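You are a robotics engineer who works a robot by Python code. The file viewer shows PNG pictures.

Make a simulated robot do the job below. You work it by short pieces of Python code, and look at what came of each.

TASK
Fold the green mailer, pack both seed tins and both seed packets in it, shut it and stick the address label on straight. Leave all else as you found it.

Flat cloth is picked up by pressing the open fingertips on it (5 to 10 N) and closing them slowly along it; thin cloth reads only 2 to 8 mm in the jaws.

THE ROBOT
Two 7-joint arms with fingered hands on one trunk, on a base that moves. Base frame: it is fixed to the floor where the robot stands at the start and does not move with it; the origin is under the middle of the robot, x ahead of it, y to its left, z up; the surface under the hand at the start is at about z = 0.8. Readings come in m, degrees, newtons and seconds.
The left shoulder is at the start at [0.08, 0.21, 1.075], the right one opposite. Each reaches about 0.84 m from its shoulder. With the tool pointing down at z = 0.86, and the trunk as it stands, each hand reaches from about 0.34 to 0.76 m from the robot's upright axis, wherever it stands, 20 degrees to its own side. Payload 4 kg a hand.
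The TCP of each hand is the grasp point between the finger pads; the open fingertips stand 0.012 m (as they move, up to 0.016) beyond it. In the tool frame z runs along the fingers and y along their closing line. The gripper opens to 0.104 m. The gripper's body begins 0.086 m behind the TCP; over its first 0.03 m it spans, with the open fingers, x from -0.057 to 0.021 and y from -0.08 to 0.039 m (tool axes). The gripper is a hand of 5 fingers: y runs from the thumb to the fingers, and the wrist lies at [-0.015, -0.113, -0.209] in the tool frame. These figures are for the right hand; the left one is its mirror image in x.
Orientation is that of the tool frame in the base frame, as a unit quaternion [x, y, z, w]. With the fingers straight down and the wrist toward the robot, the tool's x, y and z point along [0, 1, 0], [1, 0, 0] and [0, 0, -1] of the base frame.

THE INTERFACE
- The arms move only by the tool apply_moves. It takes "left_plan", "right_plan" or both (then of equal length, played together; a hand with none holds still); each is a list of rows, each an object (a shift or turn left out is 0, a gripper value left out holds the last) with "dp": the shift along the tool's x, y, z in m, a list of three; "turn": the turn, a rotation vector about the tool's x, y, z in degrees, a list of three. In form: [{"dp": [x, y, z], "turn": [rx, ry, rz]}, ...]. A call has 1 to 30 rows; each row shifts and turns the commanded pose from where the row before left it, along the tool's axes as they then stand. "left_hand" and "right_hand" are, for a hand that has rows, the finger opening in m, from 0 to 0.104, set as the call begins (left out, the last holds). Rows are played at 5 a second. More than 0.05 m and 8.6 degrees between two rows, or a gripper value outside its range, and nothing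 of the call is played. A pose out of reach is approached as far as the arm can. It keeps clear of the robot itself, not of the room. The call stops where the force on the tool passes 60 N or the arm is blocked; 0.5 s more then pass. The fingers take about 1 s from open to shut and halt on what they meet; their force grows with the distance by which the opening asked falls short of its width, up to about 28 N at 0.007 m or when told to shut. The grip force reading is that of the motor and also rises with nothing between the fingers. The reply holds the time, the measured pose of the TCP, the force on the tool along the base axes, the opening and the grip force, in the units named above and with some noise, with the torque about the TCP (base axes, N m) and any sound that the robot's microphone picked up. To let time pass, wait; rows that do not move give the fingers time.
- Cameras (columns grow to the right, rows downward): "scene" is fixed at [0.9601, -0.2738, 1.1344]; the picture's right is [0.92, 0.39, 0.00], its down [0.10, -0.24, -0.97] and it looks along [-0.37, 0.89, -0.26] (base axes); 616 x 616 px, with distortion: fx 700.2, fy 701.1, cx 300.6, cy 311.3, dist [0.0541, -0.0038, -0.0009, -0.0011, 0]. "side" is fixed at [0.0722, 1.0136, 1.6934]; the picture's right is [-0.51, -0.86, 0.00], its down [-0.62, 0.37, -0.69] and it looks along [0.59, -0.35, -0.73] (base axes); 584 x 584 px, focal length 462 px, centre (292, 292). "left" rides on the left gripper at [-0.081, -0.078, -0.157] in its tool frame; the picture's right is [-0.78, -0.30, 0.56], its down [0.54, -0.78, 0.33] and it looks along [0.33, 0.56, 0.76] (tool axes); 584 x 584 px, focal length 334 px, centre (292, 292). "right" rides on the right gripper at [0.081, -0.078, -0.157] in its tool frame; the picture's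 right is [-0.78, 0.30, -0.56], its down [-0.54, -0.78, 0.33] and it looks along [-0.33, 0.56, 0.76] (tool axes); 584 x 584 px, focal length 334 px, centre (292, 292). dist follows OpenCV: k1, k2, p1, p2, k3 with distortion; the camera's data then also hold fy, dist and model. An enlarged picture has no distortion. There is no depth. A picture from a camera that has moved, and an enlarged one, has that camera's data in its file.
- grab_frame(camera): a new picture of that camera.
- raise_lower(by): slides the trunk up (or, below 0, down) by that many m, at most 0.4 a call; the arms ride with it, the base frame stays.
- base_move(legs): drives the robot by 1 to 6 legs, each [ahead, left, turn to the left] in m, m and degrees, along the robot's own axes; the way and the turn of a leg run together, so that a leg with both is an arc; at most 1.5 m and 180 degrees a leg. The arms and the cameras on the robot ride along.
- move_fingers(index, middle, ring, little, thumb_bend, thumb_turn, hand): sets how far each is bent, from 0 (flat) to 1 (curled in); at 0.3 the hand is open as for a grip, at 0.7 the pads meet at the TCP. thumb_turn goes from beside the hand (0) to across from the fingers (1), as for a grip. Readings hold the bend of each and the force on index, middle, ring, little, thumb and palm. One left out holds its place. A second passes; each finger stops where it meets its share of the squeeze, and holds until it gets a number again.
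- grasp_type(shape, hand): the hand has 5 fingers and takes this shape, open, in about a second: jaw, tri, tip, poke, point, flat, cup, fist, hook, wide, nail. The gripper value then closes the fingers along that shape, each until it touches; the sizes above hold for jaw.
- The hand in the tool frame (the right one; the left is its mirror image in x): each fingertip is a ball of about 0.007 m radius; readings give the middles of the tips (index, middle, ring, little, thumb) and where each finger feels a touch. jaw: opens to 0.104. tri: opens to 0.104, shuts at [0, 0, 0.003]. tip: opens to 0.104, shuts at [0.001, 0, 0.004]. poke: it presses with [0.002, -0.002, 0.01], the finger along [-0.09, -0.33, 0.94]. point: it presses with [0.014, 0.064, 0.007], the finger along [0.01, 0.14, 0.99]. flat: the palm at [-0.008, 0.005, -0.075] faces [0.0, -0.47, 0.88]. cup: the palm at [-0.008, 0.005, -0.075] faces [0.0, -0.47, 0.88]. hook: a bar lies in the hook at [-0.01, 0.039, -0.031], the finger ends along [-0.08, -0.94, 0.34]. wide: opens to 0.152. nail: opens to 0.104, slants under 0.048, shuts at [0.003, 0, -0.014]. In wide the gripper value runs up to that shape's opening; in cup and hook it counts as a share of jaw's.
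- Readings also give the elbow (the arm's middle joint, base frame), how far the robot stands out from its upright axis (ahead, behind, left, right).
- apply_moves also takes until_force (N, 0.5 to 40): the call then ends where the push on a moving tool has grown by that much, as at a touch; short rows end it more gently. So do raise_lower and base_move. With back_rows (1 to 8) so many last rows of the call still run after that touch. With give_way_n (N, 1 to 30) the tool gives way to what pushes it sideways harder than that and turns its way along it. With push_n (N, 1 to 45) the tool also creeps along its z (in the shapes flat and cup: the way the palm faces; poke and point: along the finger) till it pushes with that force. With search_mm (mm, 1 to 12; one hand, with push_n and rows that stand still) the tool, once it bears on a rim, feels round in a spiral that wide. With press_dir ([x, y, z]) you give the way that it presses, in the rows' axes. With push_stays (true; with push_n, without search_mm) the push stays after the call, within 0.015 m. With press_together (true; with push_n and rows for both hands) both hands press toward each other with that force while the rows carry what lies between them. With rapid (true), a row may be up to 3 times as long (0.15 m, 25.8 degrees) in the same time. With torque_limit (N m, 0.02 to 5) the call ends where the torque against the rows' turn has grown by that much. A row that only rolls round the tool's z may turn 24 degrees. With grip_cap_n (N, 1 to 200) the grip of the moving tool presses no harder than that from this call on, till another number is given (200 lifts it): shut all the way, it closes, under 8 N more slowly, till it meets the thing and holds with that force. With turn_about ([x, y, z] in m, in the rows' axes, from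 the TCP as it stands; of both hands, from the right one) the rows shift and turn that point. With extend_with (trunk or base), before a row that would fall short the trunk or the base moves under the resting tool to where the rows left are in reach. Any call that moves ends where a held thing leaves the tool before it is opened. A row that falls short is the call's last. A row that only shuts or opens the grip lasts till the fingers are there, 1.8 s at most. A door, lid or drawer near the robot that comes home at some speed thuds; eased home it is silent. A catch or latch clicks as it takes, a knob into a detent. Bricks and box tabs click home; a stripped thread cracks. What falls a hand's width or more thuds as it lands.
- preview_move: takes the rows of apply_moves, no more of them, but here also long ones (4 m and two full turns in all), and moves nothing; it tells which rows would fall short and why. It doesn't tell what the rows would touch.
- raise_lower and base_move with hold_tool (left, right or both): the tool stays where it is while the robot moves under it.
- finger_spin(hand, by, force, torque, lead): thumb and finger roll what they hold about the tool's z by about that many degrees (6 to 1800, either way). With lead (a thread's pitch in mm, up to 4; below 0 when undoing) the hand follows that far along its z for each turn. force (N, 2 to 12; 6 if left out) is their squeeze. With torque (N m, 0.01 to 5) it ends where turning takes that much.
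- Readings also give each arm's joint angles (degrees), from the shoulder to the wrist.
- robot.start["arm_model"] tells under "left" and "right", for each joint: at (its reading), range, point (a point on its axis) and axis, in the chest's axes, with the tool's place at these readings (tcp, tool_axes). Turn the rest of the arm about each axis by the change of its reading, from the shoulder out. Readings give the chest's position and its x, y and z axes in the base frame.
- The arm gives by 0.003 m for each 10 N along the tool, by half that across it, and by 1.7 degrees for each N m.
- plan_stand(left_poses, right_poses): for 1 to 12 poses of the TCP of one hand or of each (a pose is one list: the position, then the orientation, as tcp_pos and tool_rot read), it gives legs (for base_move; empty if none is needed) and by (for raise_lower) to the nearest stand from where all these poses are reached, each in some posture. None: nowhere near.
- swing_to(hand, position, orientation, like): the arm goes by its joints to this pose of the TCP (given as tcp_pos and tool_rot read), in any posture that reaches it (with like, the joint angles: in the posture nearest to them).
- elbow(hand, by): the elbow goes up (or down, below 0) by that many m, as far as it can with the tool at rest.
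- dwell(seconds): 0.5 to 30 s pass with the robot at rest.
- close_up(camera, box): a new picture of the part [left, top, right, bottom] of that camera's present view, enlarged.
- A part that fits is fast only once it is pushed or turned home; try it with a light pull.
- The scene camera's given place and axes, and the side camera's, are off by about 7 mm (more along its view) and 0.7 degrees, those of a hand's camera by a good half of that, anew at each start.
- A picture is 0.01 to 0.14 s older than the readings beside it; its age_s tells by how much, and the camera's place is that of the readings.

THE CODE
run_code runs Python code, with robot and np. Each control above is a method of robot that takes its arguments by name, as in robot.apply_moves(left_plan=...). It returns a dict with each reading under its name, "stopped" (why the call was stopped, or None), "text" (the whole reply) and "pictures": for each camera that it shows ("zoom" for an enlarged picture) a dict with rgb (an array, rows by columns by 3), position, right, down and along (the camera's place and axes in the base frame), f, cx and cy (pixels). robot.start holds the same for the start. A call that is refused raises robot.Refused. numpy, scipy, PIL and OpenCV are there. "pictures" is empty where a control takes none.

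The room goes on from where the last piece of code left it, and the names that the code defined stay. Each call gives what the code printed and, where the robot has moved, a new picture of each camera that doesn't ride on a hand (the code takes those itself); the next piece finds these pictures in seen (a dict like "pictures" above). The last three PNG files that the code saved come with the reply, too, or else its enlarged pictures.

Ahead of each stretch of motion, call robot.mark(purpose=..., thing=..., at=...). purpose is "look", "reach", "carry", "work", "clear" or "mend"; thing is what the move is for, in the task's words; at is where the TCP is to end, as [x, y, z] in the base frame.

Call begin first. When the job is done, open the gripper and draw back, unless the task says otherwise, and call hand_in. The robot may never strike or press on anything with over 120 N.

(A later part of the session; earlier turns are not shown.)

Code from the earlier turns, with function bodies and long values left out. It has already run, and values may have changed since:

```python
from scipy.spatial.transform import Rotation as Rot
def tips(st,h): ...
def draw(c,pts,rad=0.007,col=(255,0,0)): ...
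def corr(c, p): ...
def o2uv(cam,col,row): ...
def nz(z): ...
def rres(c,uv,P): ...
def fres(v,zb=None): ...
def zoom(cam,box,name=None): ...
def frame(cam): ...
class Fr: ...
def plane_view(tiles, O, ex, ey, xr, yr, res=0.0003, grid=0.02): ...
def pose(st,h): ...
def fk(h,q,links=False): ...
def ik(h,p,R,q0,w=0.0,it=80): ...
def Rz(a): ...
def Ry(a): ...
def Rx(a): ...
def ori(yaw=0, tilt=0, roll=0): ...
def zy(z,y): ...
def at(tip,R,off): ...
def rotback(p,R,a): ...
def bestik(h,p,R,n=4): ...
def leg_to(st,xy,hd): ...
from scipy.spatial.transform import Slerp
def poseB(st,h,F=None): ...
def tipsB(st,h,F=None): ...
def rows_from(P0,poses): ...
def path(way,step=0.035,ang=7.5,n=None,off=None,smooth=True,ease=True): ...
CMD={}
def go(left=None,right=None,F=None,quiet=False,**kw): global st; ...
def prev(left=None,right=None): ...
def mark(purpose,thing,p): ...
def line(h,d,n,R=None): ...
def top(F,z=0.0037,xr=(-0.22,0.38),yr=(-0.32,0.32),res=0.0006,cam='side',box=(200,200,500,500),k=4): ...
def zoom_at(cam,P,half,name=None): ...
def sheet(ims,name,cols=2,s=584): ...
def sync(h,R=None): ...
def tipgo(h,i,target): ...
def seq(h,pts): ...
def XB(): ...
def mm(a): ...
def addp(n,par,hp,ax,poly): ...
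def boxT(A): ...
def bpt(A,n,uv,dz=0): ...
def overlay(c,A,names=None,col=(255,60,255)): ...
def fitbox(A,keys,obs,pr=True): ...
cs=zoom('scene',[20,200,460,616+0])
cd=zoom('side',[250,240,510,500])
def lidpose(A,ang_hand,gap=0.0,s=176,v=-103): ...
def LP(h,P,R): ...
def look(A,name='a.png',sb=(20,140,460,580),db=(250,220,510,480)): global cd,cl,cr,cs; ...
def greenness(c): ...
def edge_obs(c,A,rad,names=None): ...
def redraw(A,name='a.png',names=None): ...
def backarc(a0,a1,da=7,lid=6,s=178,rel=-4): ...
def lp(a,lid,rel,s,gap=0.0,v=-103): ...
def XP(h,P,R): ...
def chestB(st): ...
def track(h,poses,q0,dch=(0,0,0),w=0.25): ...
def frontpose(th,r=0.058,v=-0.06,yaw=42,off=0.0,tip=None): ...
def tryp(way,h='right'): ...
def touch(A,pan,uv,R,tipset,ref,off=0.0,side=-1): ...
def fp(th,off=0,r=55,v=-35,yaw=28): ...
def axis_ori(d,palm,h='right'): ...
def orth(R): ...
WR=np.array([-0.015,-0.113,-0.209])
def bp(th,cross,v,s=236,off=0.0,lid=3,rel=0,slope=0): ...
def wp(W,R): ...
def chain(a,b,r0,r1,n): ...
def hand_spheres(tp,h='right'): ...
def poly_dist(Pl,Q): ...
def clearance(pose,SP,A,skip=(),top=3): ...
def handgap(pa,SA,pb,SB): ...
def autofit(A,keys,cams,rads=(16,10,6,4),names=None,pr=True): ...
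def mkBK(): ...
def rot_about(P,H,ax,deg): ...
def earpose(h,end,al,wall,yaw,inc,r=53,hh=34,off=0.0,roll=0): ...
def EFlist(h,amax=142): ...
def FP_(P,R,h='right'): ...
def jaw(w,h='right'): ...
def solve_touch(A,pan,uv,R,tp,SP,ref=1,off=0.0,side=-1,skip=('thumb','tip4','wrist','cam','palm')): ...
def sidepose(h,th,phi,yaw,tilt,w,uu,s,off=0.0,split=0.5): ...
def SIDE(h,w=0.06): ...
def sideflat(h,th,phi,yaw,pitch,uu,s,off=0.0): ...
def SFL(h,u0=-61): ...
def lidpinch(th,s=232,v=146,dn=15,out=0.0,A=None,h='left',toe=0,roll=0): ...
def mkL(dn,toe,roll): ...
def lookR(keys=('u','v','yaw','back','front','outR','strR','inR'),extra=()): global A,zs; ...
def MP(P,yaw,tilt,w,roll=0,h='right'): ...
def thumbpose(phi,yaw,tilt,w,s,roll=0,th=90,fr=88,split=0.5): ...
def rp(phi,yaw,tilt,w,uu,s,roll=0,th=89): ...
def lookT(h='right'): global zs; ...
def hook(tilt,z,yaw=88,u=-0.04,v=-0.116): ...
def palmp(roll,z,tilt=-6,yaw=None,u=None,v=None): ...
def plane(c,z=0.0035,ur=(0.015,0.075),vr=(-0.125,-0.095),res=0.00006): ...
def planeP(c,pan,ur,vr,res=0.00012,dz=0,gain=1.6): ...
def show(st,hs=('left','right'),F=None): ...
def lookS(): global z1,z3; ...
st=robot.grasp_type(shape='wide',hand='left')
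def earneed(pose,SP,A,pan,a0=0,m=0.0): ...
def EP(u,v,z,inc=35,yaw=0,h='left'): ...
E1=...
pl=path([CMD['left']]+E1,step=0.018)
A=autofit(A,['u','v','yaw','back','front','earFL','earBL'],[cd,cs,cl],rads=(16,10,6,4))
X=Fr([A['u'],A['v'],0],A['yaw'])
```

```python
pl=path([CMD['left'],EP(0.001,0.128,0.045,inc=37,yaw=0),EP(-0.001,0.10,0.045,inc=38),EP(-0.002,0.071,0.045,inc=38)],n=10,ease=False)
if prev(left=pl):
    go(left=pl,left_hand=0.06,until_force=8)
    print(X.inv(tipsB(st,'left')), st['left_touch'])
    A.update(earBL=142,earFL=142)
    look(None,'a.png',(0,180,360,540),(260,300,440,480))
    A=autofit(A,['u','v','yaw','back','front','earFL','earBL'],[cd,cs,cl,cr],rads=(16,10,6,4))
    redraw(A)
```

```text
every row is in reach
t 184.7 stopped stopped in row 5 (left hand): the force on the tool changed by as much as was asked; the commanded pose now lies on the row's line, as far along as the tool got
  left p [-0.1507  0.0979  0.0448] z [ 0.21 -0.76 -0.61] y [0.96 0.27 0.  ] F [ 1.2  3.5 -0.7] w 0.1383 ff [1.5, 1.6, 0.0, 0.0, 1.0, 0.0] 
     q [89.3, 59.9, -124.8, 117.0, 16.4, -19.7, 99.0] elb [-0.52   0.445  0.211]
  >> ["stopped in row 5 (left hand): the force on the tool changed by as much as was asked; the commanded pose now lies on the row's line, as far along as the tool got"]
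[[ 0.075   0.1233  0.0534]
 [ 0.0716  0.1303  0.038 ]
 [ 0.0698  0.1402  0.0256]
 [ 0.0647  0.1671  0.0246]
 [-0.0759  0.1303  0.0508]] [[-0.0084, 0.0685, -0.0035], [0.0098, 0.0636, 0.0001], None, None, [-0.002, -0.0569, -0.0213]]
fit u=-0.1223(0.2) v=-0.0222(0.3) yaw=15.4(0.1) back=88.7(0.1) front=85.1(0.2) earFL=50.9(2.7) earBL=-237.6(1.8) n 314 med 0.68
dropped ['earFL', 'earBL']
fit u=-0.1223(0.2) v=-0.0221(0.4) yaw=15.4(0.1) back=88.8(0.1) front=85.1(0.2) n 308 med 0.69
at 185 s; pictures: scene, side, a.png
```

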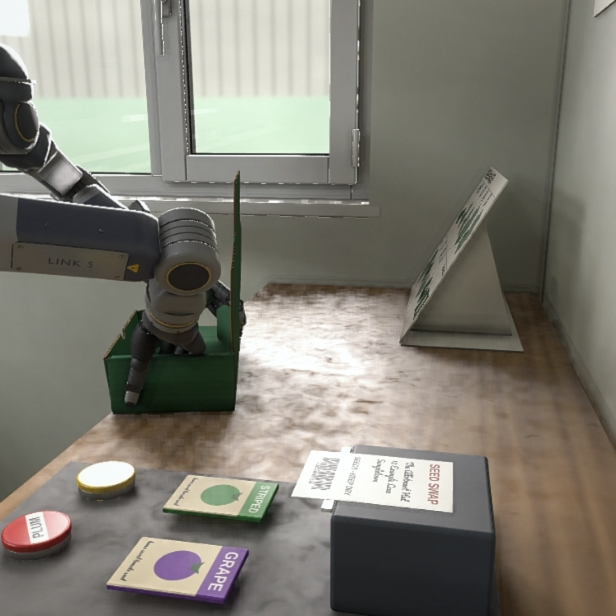

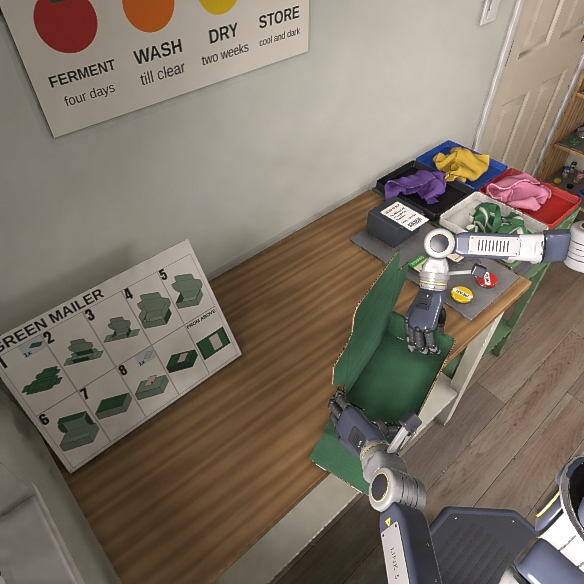

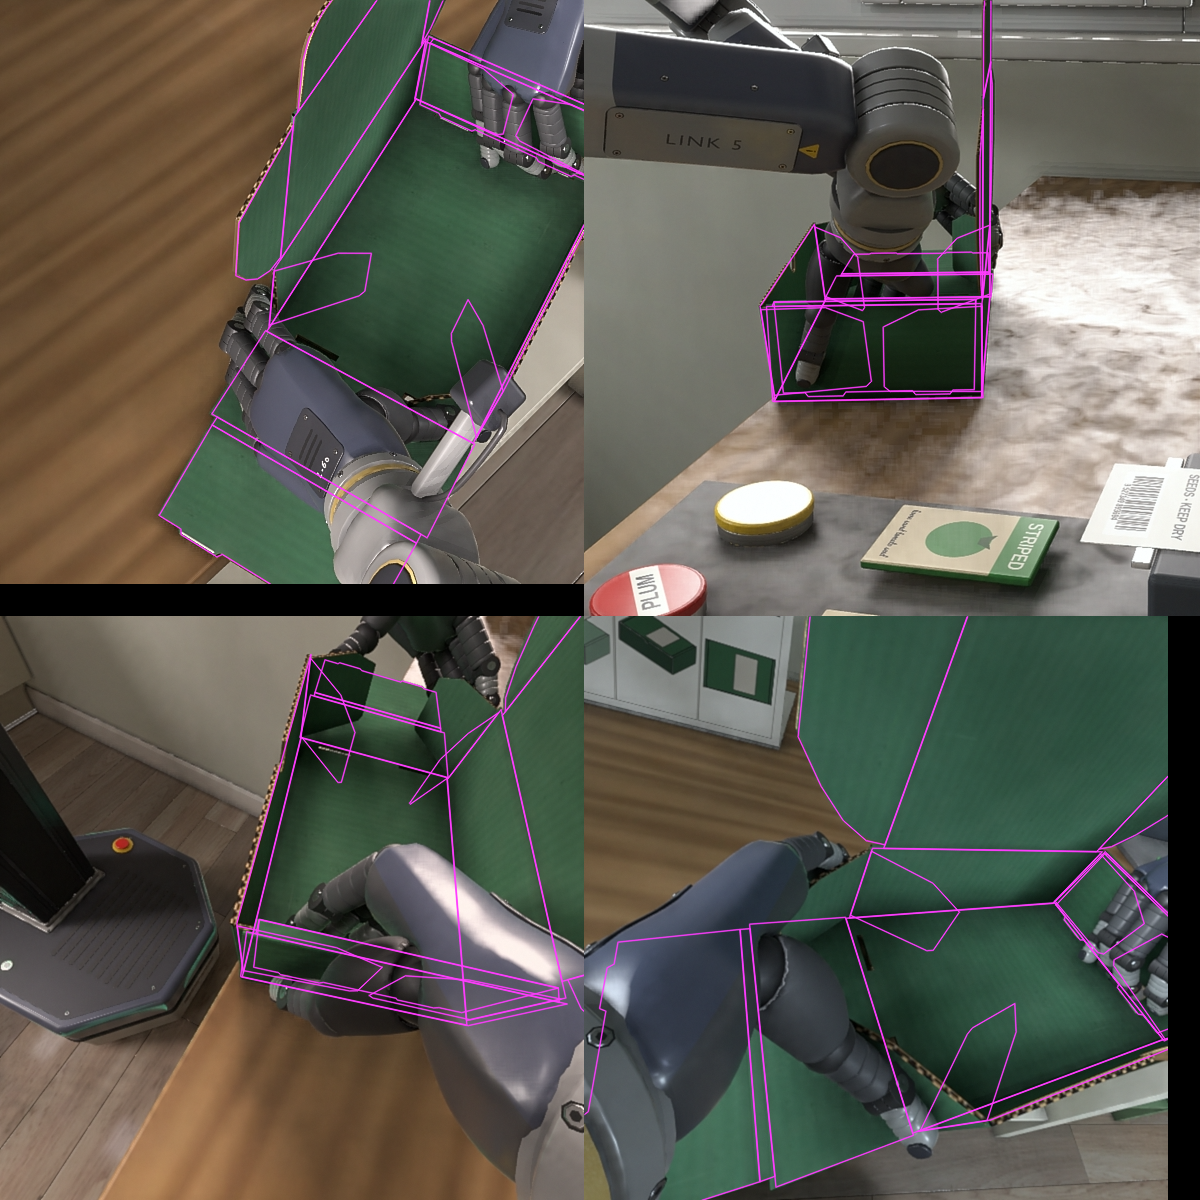

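```python
X=Fr([A['u'],A['v'],0],A['yaw'])
print(X.inv(CMD['left'][0]))
pl=path([CMD['left'],EP(0.001,0.136,0.045,inc=37)],n=2,ease=False); pl=pl+[pl[-1]]*3
go(left=pl,left_hand=0.06,grip_cap_n=20)
print(X.inv(tipsB(st,'left')), st['left_touch'],st['left_bend'])
A.update(earBL=80,earFL=80)
look(A,'a.png',(0,180,360,540),(260,300,440,480))
```

```text
[0.0046 0.1232 0.0448]
t 186.2 stopped None
  left p [-0.1597  0.1084  0.0448] z [ 0.2  -0.77 -0.6 ] y [ 0.97  0.26 -0.  ] F [ 0.8  1.5 -0.6] w 0.1337 ff [1.0, 1.1, 0.1, 0.0, 0.6, 0.1] 
     q [91.0, 62.9, -126.5, 116.9, 18.1, -15.4, 99.0] elb [-0.527  0.454  0.227]
  >> ['left_mean force: [1.41, 0.9, 0.06]', 'right_mean force: [-1.22, -1.67, 3.34]']
[[ 0.0708  0.1355  0.0515]
 [ 0.0655  0.1425  0.0356]
 [ 0.0645  0.154   0.0238]
 [ 0.0605  0.1799  0.0234]
 [-0.0764  0.1428  0.0496]] [[-0.0067, 0.0669, -0.0034], [0.0096, 0.0617, 0.0032], None, None, [-0.0018, -0.0503, -0.0271]] [0.23, 0.26, 0.26, 0.25, 0.0, 1.0]
at 186 s; pictures: scene, side, a.png
```

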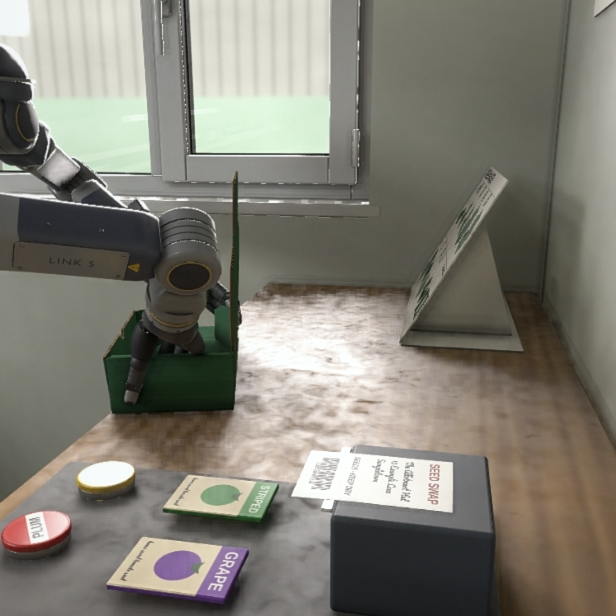

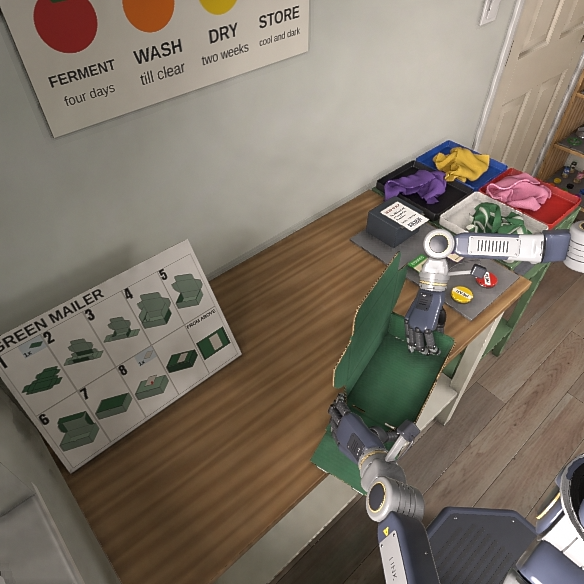

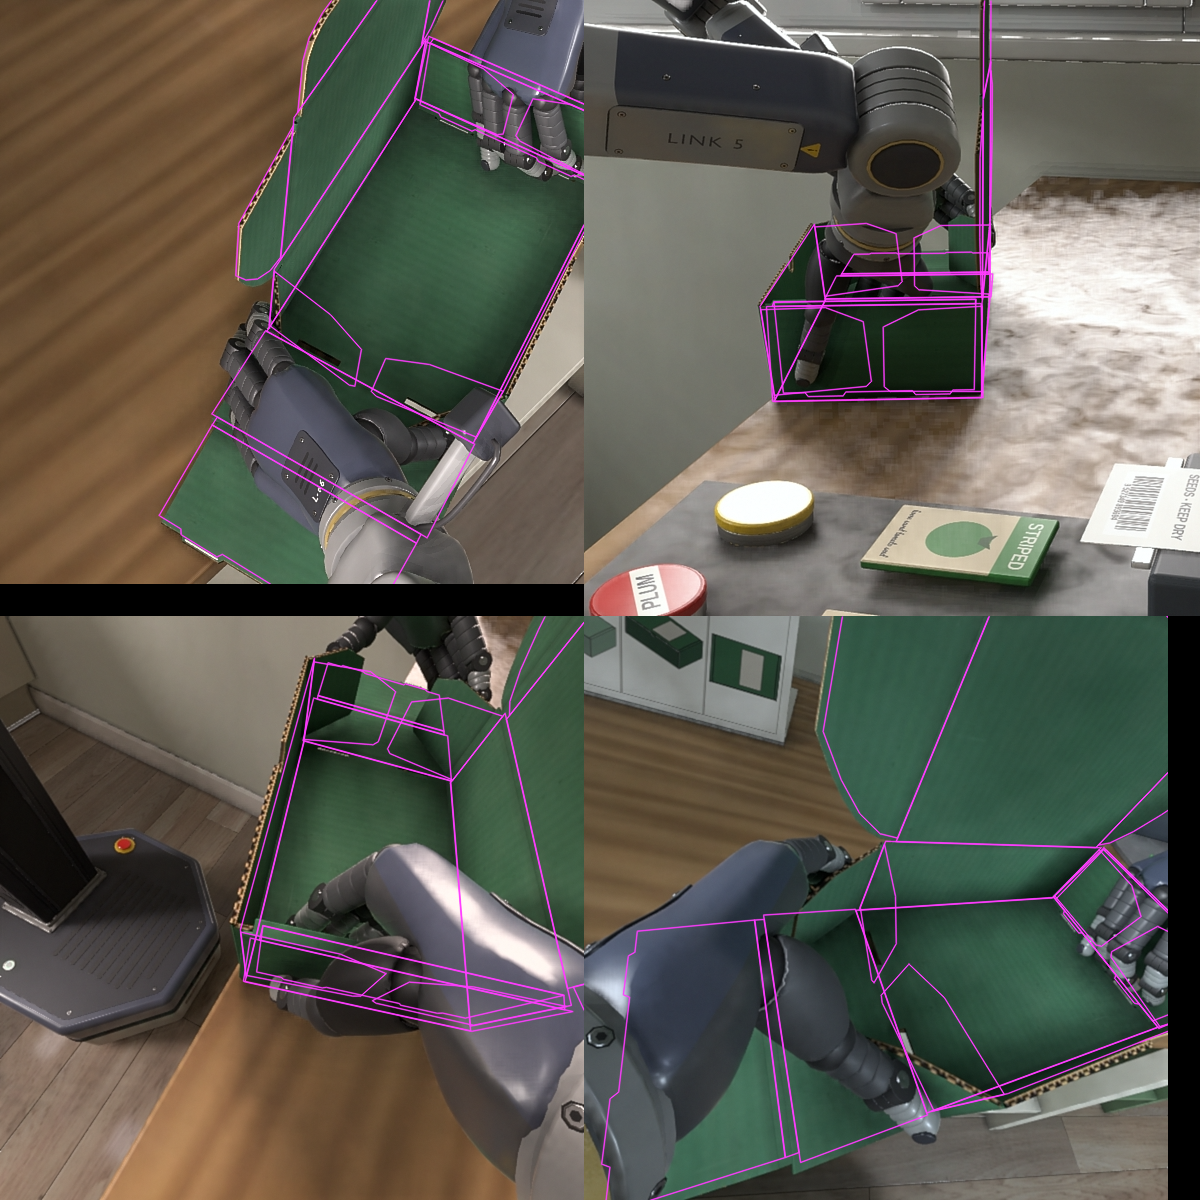

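```python
show(st,['right'])
st=robot.move_fingers(hand='left',index=0.48,middle=0.48,ring=0.48,little=0.48,thumb_bend=0.48)
show(st); print(X.inv(tipsB(st,'left')), st['left_touch'],st['left_bend'])
look(A,'a.png',(0,180,360,540),(260,300,440,480))
```

```text
t 186.2 stopped None
  right p [-0.1375 -0.1452  0.0267] z [-0.4  -0.13 -0.91] y [-0.12  0.99 -0.08] F [-1.5 -2.4  4.1] w 0.0057 ff [3.3, 0.6, 1.5, 1.4, 8.9, 3.9] 
     q [31.7, 73.1, -91.9, 62.6, 114.6, -86.2, -59.7] elb [-0.27  -0.408  0.262]
  >> ['left_mean force: [1.41, 0.9, 0.06]', 'right_mean force: [-1.22, -1.67, 3.34]']
t 187.5 stopped None
  left p [-0.1601  0.109   0.0428] z [ 0.2  -0.78 -0.6 ] y [ 0.97  0.25 -0.  ] F [-0.3  2.6  0.3] w 0.0744 ff [0.9, 1.1, 0.0, 0.0, 1.0, 0.0] 
     q [91.1, 62.9, -126.6, 116.9, 18.1, -15.5, 99.0] elb [-0.526  0.452  0.224]
  right p [-0.1375 -0.145   0.0267] z [-0.4  -0.13 -0.91] y [-0.12  0.99 -0.08] F [-0.8 -1.8  3.7] w 0.0057 ff [3.4, 0.6, 2.0, 0.9, 8.7, 4.0] 
     q [31.7, 73.0, -91.9, 62.6, 114.6, -86.3, -59.8] elb [-0.27  -0.408  0.262]
  >> ['left_mean force: [0.34, 2.43, 0.5]', 'right_mean force: [-0.73, -2.21, 3.22]']
[[ 0.0572  0.1313  0.0475]
 [ 0.0398  0.1396  0.0301]
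 [ 0.0349  0.1522  0.0216]
 [ 0.0382  0.1707  0.0158]
 [-0.0307  0.1435  0.0343]] [[-0.01, 0.0563, 0.0058], [0.0082, 0.0411, 0.0128], None, None, [0.009, -0.0296, 0.0087]] [0.32, 0.44, 0.48, 0.48, 0.5, 1.0]
at 188 s; pictures: scene, side, a.png
```

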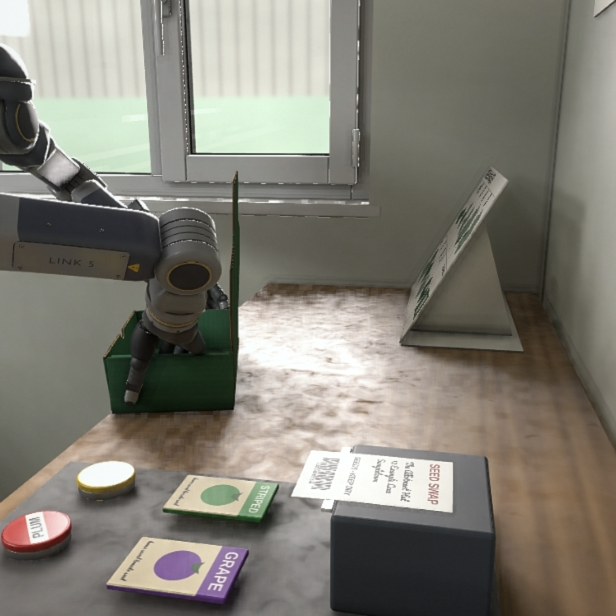

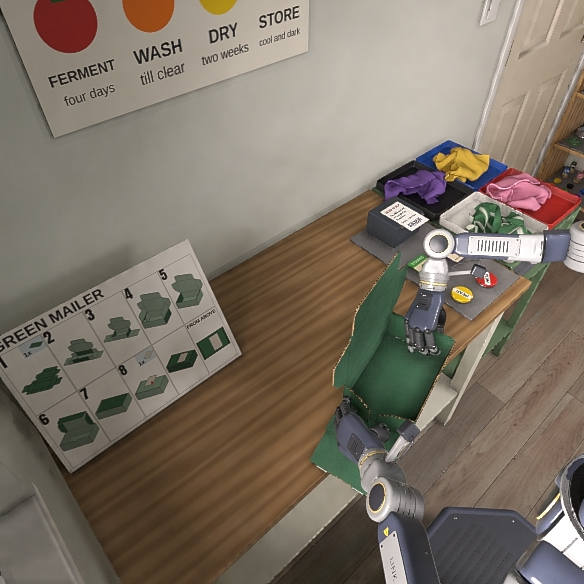

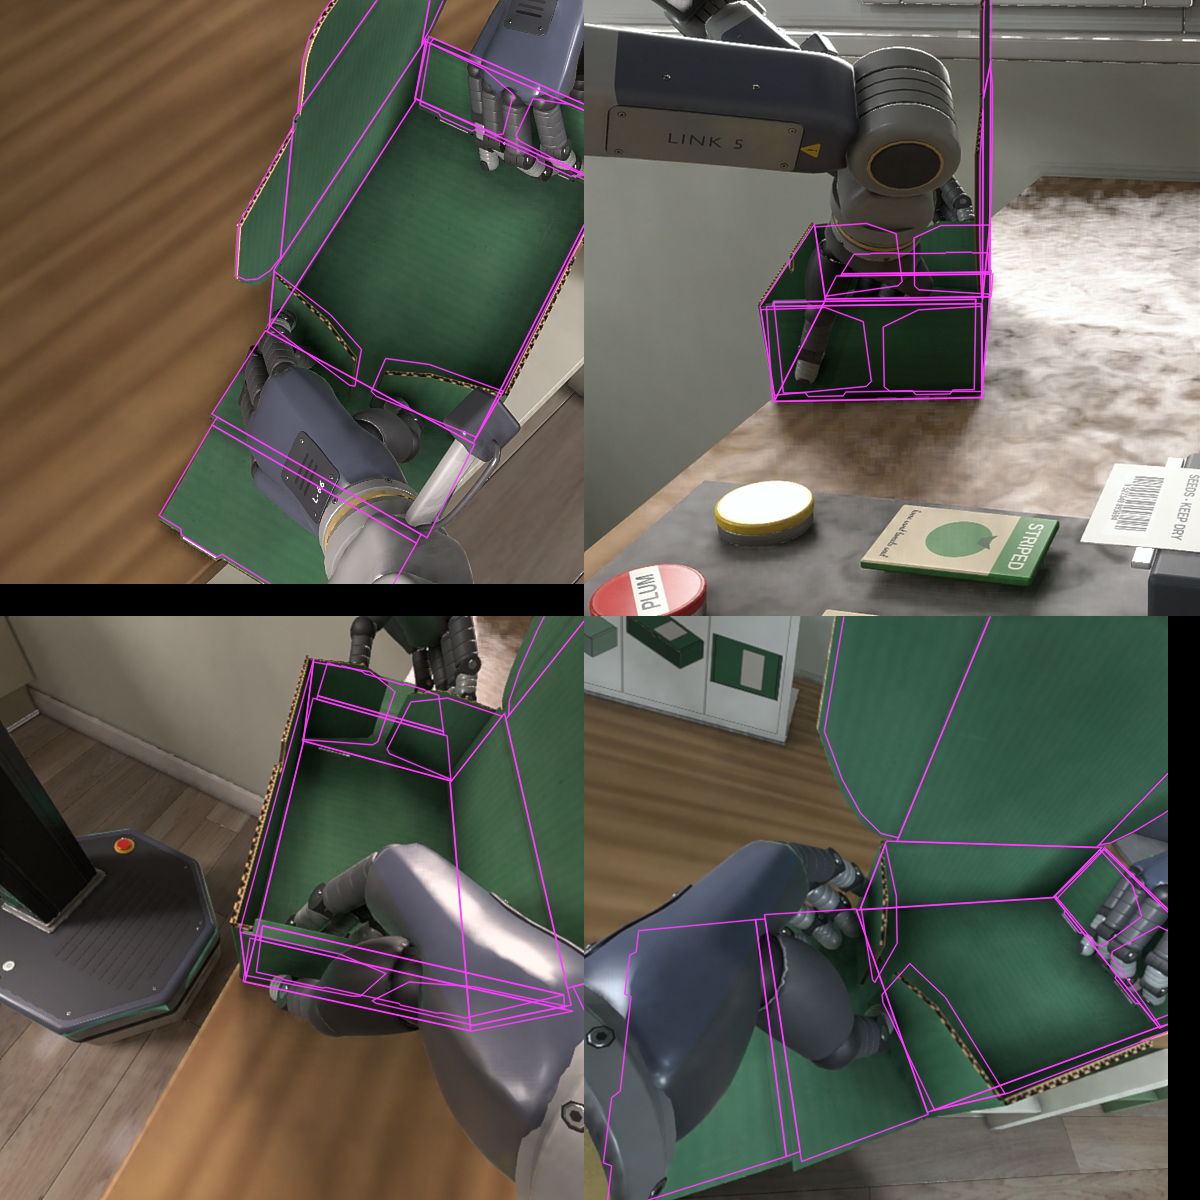

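```python
sync('right')
pl=path([CMD['left'],EP(-0.004,0.112,0.047,inc=38)],n=5,ease=False)
go(left=pl,right=line('right',[0,0,-0.004],2)+[line('right',[0,0,-0.004],2)[-1]]*3)
print(X.inv(tipsB(st,'left')), st['left_bend'])
tpL=np.array(st['left_fingertips']); SPw=hand_spheres(tpL,'left')
for v in (0.112,0.10,0.09,0.08,0.07):
    p=EP(-0.004,v,0.047,inc=38); aB,lB=earneed(p,SPw,A,'earBL',90); aF,lF=earneed(p,SPw,A,'earFL',80)
    print(v,aB,lB,aF,lF,clearance(p,SPw,dict(A,earBL=aB,earFL=aF),top=5)[2:])
A.update(earBL=110,earFL=100)
look(A,'a.png',(0,180,360,540),(260,300,440,480))
```

```text
t 189.2 stopped None
  left p [-0.1597  0.082   0.0475] z [ 0.2  -0.77 -0.61] y [ 0.97  0.25 -0.01] F [ 0.   1.8 -1.2] w 0.0793 ff [1.0, 0.0, 0.0, 0.1, 1.6, 0.0] 
     q [89.1, 57.6, -125.4, 118.3, 15.7, -22.0, 98.2] elb [-0.519  0.438  0.2  ]
  right p [-0.1386 -0.1463  0.0263] z [-0.4  -0.12 -0.91] y [-0.11  0.99 -0.08] F [-1.6 -4.6 11.5] w 0.0057 ff [3.6, 0.6, 1.8, 0.6, 10.0, 6.0] 
     q [31.8, 72.8, -91.8, 62.4, 114.5, -86.0, -60.0] elb [-0.272 -0.411  0.263]
[[ 0.0428  0.1048  0.049 ]
 [ 0.0271  0.1126  0.0362]
 [ 0.028   0.1264  0.0264]
 [ 0.0306  0.1446  0.0214]
 [-0.0503  0.1118  0.042 ]] [0.37, 0.48, 0.48, 0.48, 0.42, 1.0]
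0.112 123.0 tip0 110.0 tip4 ['tip3-outL 11', 'tip3-table 14', 'dist0-back 18']
0.1 140.0 tip0 129.0 tip4 ['tip3-outL 11', 'tip3-table 14', 'prox0-dustL 16']
0.09 149.0 tip0 141.0 tip4 ['tip3-outL 11', 'tip3-base 13', 'tip3-table 14']
0.08 155.0 tip0 149.0 tip4 ['tip3-base 11', 'tip3-outL 12', 'prox1-back 13']
0.07 160.0 tip0 155.0 tip4 ['prox2-back 11', 'tip3-base 11', 'thumb-front 14']
at 189 s; pictures: scene, side, a.png
```

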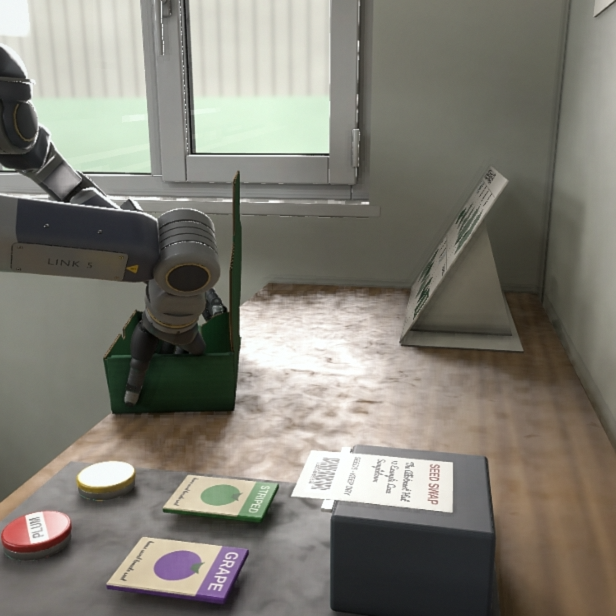

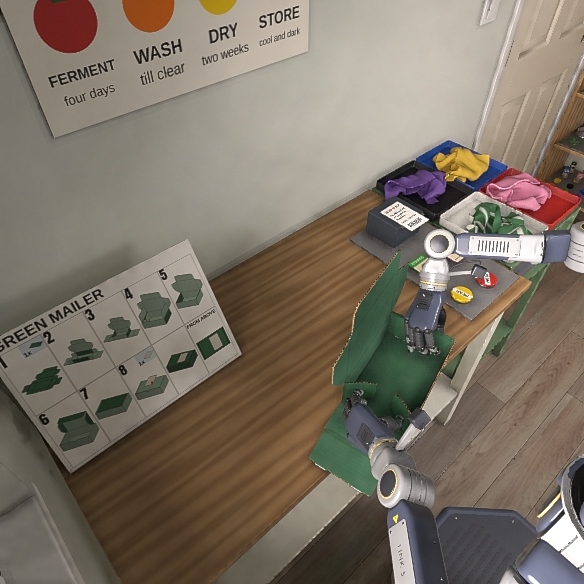

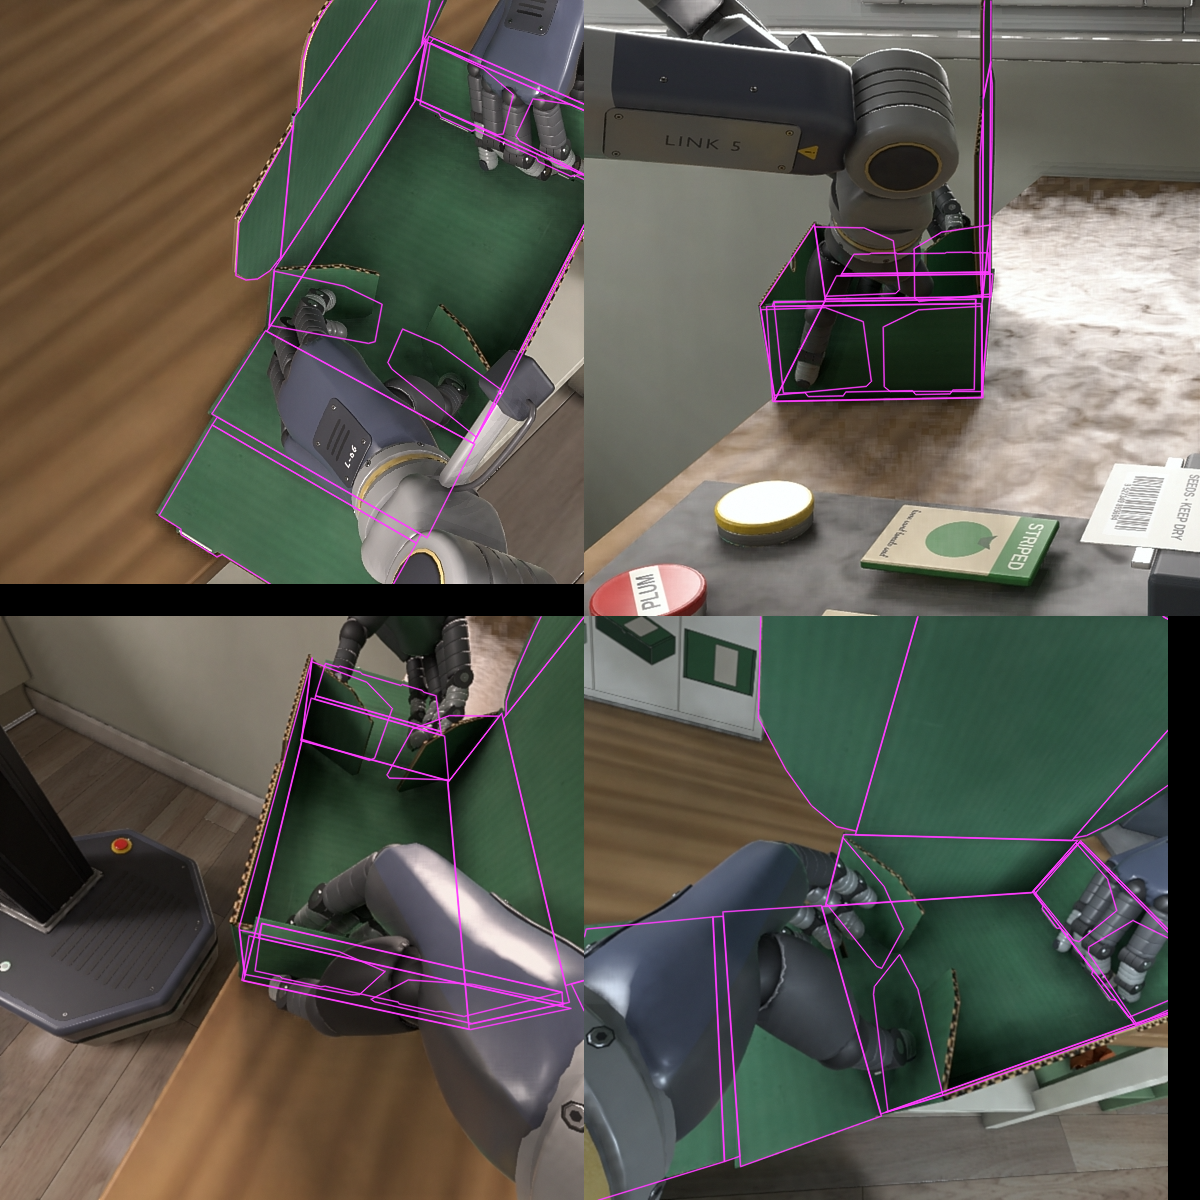

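```python
pl=path([CMD['left'],EP(-0.002,0.092,0.047,inc=38)],n=4,ease=False)
go(left=pl,until_force=6)
print(X.inv(tipsB(st,'left')), st['left_bend']); show(st,['right'])
A.update(earBL=143,earFL=143)
look(None,'a.png',(0,180,360,540),(260,300,440,480))
A=autofit(A,['u','v','yaw','back','front','earFL','earBL'],[cd,cs,cl,cr],rads=(16,10,6,4))
X=Fr([A['u'],A['v'],0],A['yaw'])
redraw(A)
```

```text
t 190.7 stopped None
  left p [-0.1519  0.063   0.0464] z [ 0.2  -0.76 -0.61] y [ 0.97  0.25 -0.  ] F [ 0.4  1.4 -0.4] w 0.0781 ff [0.6, 0.1, 0.0, 0.0, 0.8, 0.0] 
     q [85.8, 53.6, -123.2, 117.9, 14.3, -26.6, 98.0] elb [-0.505  0.428  0.184]
[[ 0.0439  0.084   0.0485]
 [ 0.0297  0.0922  0.0352]
 [ 0.0306  0.106   0.0256]
 [ 0.0333  0.1244  0.0207]
 [-0.049   0.0903  0.0419]] [0.38, 0.48, 0.48, 0.48, 0.41, 1.0]
t 190.7 stopped None
  right p [-0.1386 -0.1462  0.0263] z [-0.4  -0.12 -0.91] y [-0.12  0.99 -0.08] F [-1.6 -3.8 10.9] w 0.0057 ff [3.8, 0.6, 1.7, 0.8, 10.0, 5.9] 
     q [31.8, 72.8, -91.8, 62.4, 114.5, -86.0, -60.0] elb [-0.271 -0.407  0.263]
fit u=-0.1236(0.3) v=-0.0190(0.4) yaw=15.0(0.1) back=88.9(0.1) front=84.4(0.3) earFL=166.1(1.2) earBL=140.7(1.3) n 316 med 0.81
at 191 s; pictures: scene, side, a.png
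```

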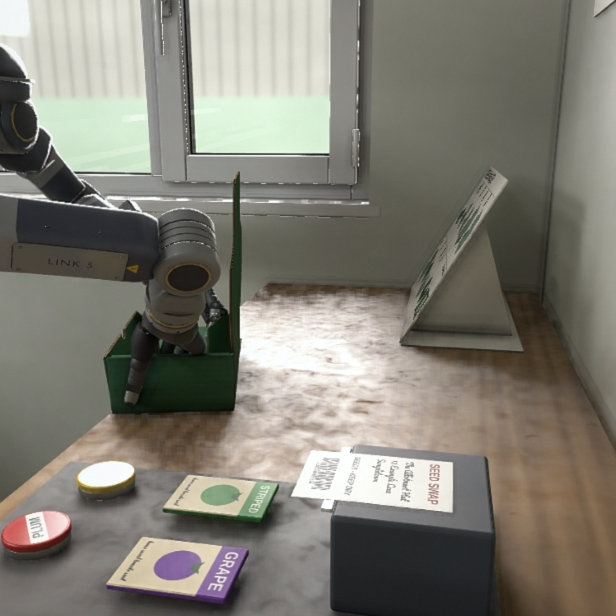

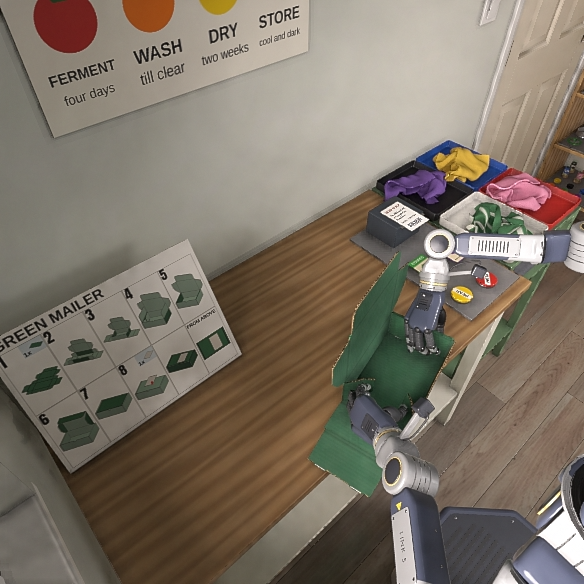

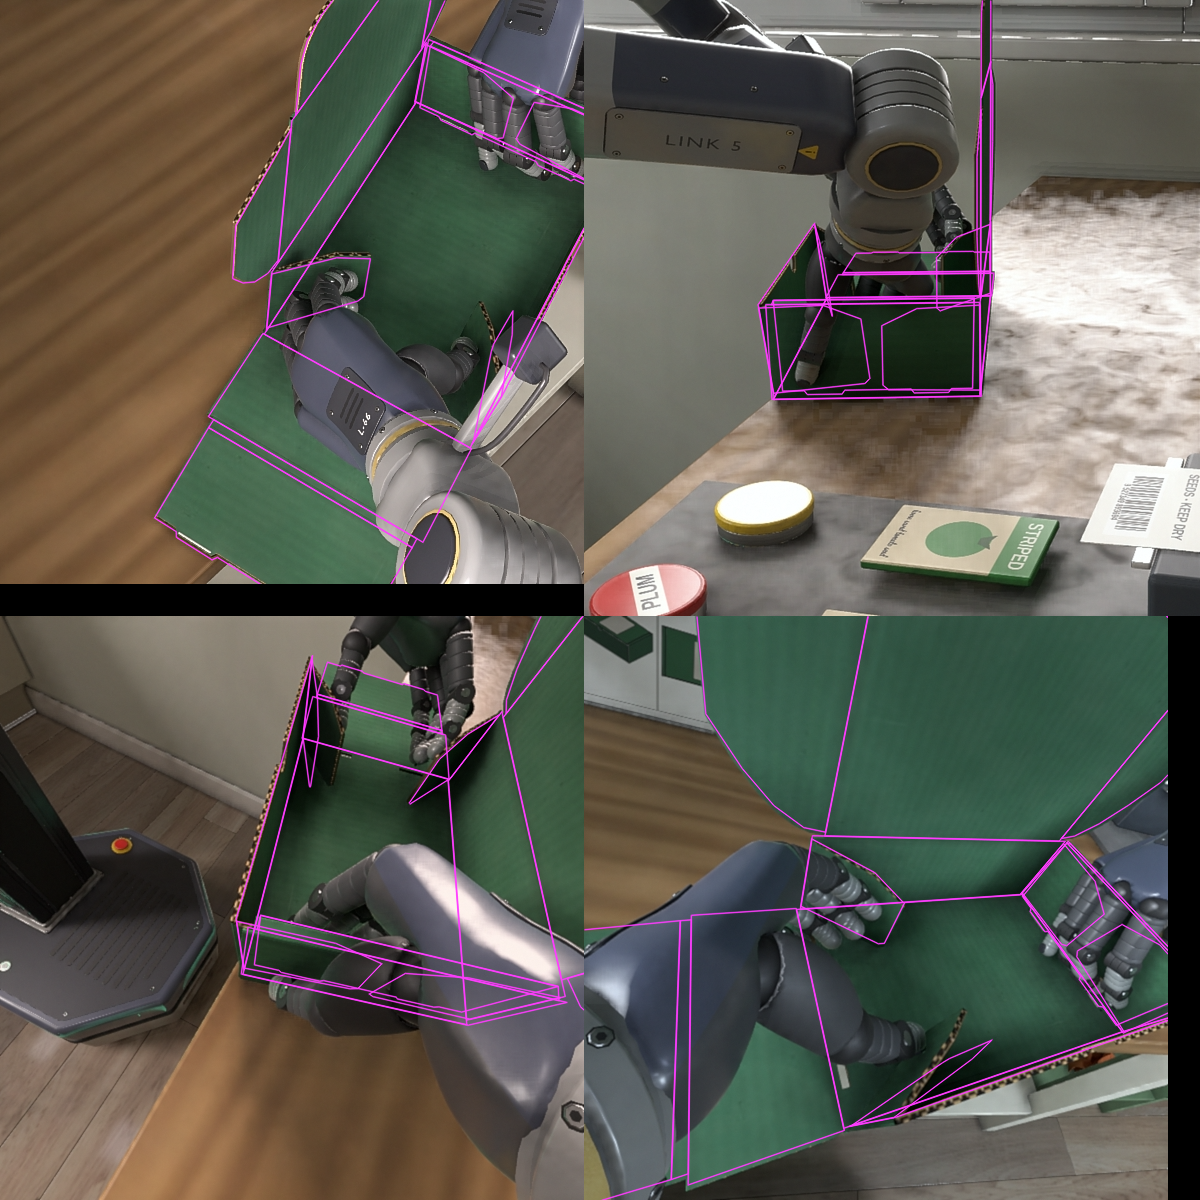

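```python
A.update(earFL=82,earBL=80)
w1=0.14
FL=[sidepose('left',0,0,82,44,w1,-28,246,off=0.006),sidepose('left',15,4,84,42,w1,-26,246),sidepose('left',35,6,86,38,w1,-22,246),sidepose('left',58,8,88,32,w1,-16,246)]
FL2=[sidepose('left',80,12,88,26,0.06,-10,246),sidepose('left',90,35,88,17,0.06,-8,248),sidepose('left',91,65,88,8,0.06,-8,250),sidepose('left',90,92,88,1,0.06,-8,250),sidepose('left',90,118,88,-2,0.06,-8,249),sidepose('left',90,143,88,-3,0.045,-8,246)]
for p,A2,SP in FL+FL2: print(X.inv(p[0]).round(3),X.inv(p[0]+p[1]@WR*[1,1,1]).round(2),clearance(p,SP,A2,top=4))
p0,R0=FL[0][0]; S1=FL[0][2]; tp1=jaw(w1,'left')
out1=EP(-0.004,0.175,0.055,inc=38)
pre=(p0+X.R@[-0.004,0.040,0.0],R0)
Rm=Slerp([0,1],Rot.from_matrix([out1[1],R0]))
mid1=(X([-0.03,0.27,0.055]),Rm(0.4).as_matrix()); mid2=(pre[0]+X.R@[-0.004,0.004,0.04],Rm(0.85).as_matrix())
pa=path([CMD['left'],out1],step=0.03,ease=False)
pb=path([out1,mid1,mid2,pre,(p0,R0)],step=0.03,off=tp1[1])
for p in pb: print(X.inv(p[0]+tp1[[1,4]]@p[1].T).round(3).tolist(),clearance(p,S1,A,top=3))
pc=path([e[0] for e in FL],step=0.022,off=tp1[1]); pd=path([FL[-1][0]]+[e[0] for e in FL2],step=0.02)
tr=track('left',pa+pb+pc+pd,st['left_joint angles'])
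for q,e,m,el in tr[::3]+tr[-1:]: print(q.round(0),round(e,4),round(m),el.round(3))
print(len(pa),len(pb),len(pc),len(pd)); print(tryp(pa+pb,'left'))
```

```text
[-0.046  0.294 -0.096] [-0.09  0.52 -0.02] ['prox1-inL 5', 'tip3-table 13', 'tip1-strL 55', 'tip1-outL 61']
[-0.042  0.298 -0.038] [-0.08  0.52  0.04] ['dist1-inL 0', 'tip2-table 27', 'tip1-strL 47', 'tip1-outL 53']
[-0.036  0.282  0.017] [-0.07  0.5   0.11] ['dist1-inL 0', 'tip0-strL 44', 'tip0-outL 50', 'tip2-table 68']
[-0.028  0.248  0.063] [-0.05  0.45  0.18] ['tip1-inL 0', 'tip0-strL 43', 'tip0-outL 50', 'tip3-dustL 61']
[-0.021  0.173  0.116] [-0.04  0.37  0.25] ['dist1-inL 0', 'prox3-dustL 43', 'tip0-strL 43', 'tip0-outL 50']
[-0.019  0.13   0.12 ] [-0.04  0.3   0.29] ['tip1-inL 0', 'palm-dustL 36', 'prox3-lid 41', 'tip0-strL 45']
[-0.019  0.105  0.107] [-0.04  0.25  0.3 ] ['tip1-inL 0', 'tip4-strL 26', 'tip4-outL 27', 'tip4-earFL 33']
[-0.019  0.096  0.088] [-0.04  0.21  0.29] ['tip0-inL 0', 'tip4-strL 11', 'tip4-outL 11', 'tip4-earFL 17']
[-0.019  0.099  0.065] [-0.04  0.2   0.28] ['tip0-inL 0', 'tip4-outL 10', 'thumb-strL 12', 'tip4-earFL 13']
[-0.019  0.104  0.046] [-0.04  0.21  0.26] ['tip0-inL 0', 'tip4-outL 8', 'tip4-earFL 11', 'thumb-strL 14']
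[[0.071, 0.197, 0.06], [-0.085, 0.197, 0.061]] ['tip3-inL 35', 'tip3-table 38', 'tip2-strL 41']
[[0.065, 0.212, 0.072], [-0.089, 0.224, 0.059]] ['tip3-inL 47', 'tip0-dustL 50', 'tip3-table 50']
[[0.059, 0.226, 0.08], [-0.092, 0.249, 0.052]] ['tip4-inL 46', 'tip3-table 59', 'tip0-dustL 61']
[[0.052, 0.239, 0.084], [-0.094, 0.273, 0.044]] ['tip4-inL 40', 'tip3-table 64', 'tip0-dustL 73']
[[0.044, 0.25, 0.086], [-0.095, 0.295, 0.033]] ['tip4-inL 42', 'tip3-table 67', 'tip0-dustL 86']
[[0.035, 0.259, 0.084], [-0.095, 0.315, 0.02]] ['tip4-inL 52', 'tip3-table 67', 'tip1-strL 96']
[[0.024, 0.268, 0.075], [-0.095, 0.335, 0.0]] ['tip2-inL 58', 'tip3-table 60', 'tip1-strL 95']
[[0.012, 0.277, 0.06], [-0.094, 0.354, -0.024]] ['tip2-table 47', 'tip2-inL 47', 'tip0-strL 90']
[[-0.0, 0.285, 0.041], [-0.093, 0.37, -0.051]] ['tip2-table 32', 'tip1-inL 35', 'tip0-strL 87']
[[-0.011, 0.292, 0.021], [-0.088, 0.384, -0.078]] ['tip0-inL 20', 'tip3-table 23', 'tip0-strL 86']
[[-0.019, 0.295, 0.002], [-0.08, 0.395, -0.102]] ['tip0-inL 17', 'tip3-table 21', 'tip0-strL 89']
[[-0.027, 0.294, -0.022], [-0.071, 0.398, -0.128]] ['tip3-table 25', 'tip0-inL 26', 'tip0-strL 92']
[[-0.032, 0.286, -0.037], [-0.059, 0.395, -0.145]] ['tip3-table 27', 'dist1-inL 32', 'tip1-strL 90']
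[[-0.031, 0.262, -0.037], [-0.058, 0.371, -0.145]] ['dist1-inL 16', 'tip3-table 19', 'tip1-strL 69']
[[-0.028, 0.246, -0.037], [-0.055, 0.355, -0.145]] ['prox1-inL 5', 'tip3-table 13', 'tip1-strL 55']
[  88.   58. -124.  118.   17.  -23.   98.] 0.0 19 [-0.518  0.439  0.204]
[  95.   72. -127.  117.   29.   -8.   92.] 0.0 12 [-0.548  0.465  0.273]
[  97.   86. -135.  112.   32.   19.   79.] 0.0 10 [-0.558  0.474  0.345]
[ 101.   84. -137.   99.   14.   42.   76.] 0.0 6 [-0.577  0.47   0.336]
[ 102.   71. -134.   79.   -4.   64.   66.] 0.0 5 [-0.585  0.456  0.27 ]
[  98.   54. -119.   55.  -27.   84.   54.] 0.0 9 [-0.561  0.421  0.184]
[  96.   48. -114.   56.  -35.   82.   52.] 0.0 11 [-0.55   0.402  0.157]
[  97.   57. -118.   67.  -30.   78.   56.] 0.0 10 [-0.558  0.43   0.197]
[  96.   67. -118.   80.  -27.   71.   63.] 0.0 11 [-0.557  0.454  0.245]
[  93.   74. -114.   92.  -29.   62.   74.] 0.0 14 [-0.542  0.468  0.281]
[  90.   77. -109.   98.  -33.   57.   84.] 0.0 17 [-0.53   0.472  0.293]
[  84.   80. -104.  105.  -40.   49.   99.] 0.0 23 [-0.495  0.474  0.305]
[  67.   91. -105.  109.  -51.   37.  123.] 0.0 33 [-0.411  0.463  0.364]
[  49.   99. -112.  106.  -67.   33.  148.] 0.0 24 [-0.329  0.414  0.406]
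[  50.   90. -110.  105.  -79.   39.  152.] 0.0 20 [-0.332  0.422  0.359]
4 15 10 13
every row is in reach
at 191 s; pictures: scene, side
```

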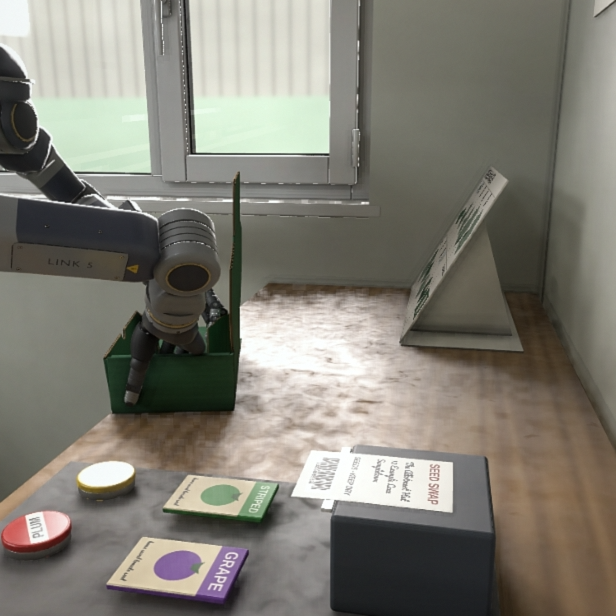

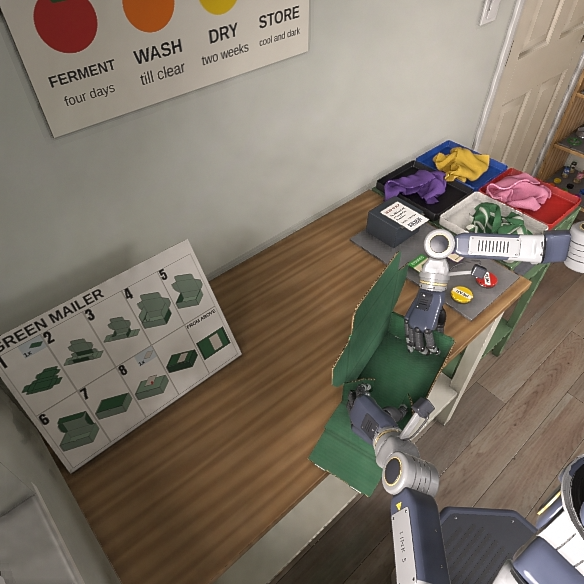

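```python
FL=[sidepose('left',0,0,80,50,w1,-30,243,off=0.007),sidepose('left',15,4,83,47,w1,-27,243),sidepose('left',35,6,86,41,w1,-22,244),sidepose('left',58,8,88,33,w1,-16,245)]
p0,R0=FL[0][0]
pre=(p0+X.R@[-0.004,0.040,0.0],R0)
Rm=Slerp([0,1],Rot.from_matrix([out1[1],R0]))
mid1=(X([-0.03,0.27,0.05]),Rm(0.4).as_matrix()); mid2=(pre[0]+X.R@[-0.004,0.004,0.04],Rm(0.85).as_matrix())
pb=path([out1,mid1,mid2,pre,(p0,R0)],step=0.03,off=tp1[1])
print(min(min(float(c.split()[-1]) for c in clearance(p,S1,A)) for p in pb[:-1]),clearance(pb[-1],S1,A), X.inv(p0+tp1@R0.T).round(3).tolist())
if prev(left=pa+pb):
    mark('reach','green mailer (left side flap)',p0)
    go(left=pa)
    go(left=pb,left_hand=w1)
    print(X.inv(tipsB(st,'left')), st['left_bend']); show(st,['right'])
    look(None,'a.png',(0,180,360,540),(250,320,450,520))
    A=autofit(A,['u','v','yaw','back','front','earFL','earBL'],[cd,cs,cr],rads=(16,10,6,4))
    redraw(A)
```

```text
13.0 ['prox1-inL 6', 'tip3-table 15', 'tip1-strL 52'] [[-0.048, 0.242, -0.037], [-0.03, 0.243, -0.035], [-0.013, 0.249, -0.034], [0.001, 0.27, -0.028], [-0.059, 0.339, -0.154]]
every row is in reach
t 192.4 stopped stopped in row 4 (left hand): the held thing left the tool; the commanded pose is now the measured one
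  left p [-0.1624  0.1049  0.0507] z [ 0.2  -0.76 -0.61] y [ 0.97  0.25 -0.  ] F [0.  0.7 0.5] w 0.0678 ff [0.1, 0.0, 0.0, 0.0, 0.3, 0.0] 
     q [91.4, 62.8, -125.7, 118.9, 20.0, -18.3, 96.5] elb [-0.532  0.451  0.223]
  >> ['stopped in row 4 (left hand): the held thing left the tool; the commanded pose is now the measured one']
Traceback (most recent call last):
  File "code118", line 11, in <module>
    go(left=pb,left_hand=w1)
    ~~^^^^^^^^^^^^^^^^^^^^^^
  File "code15", line 9, in go
    st=robot.apply_moves(**a,**kw)
Refused: row 1 steps farther than a row can; nothing moved
at 193 s; pictures: scene, side
```

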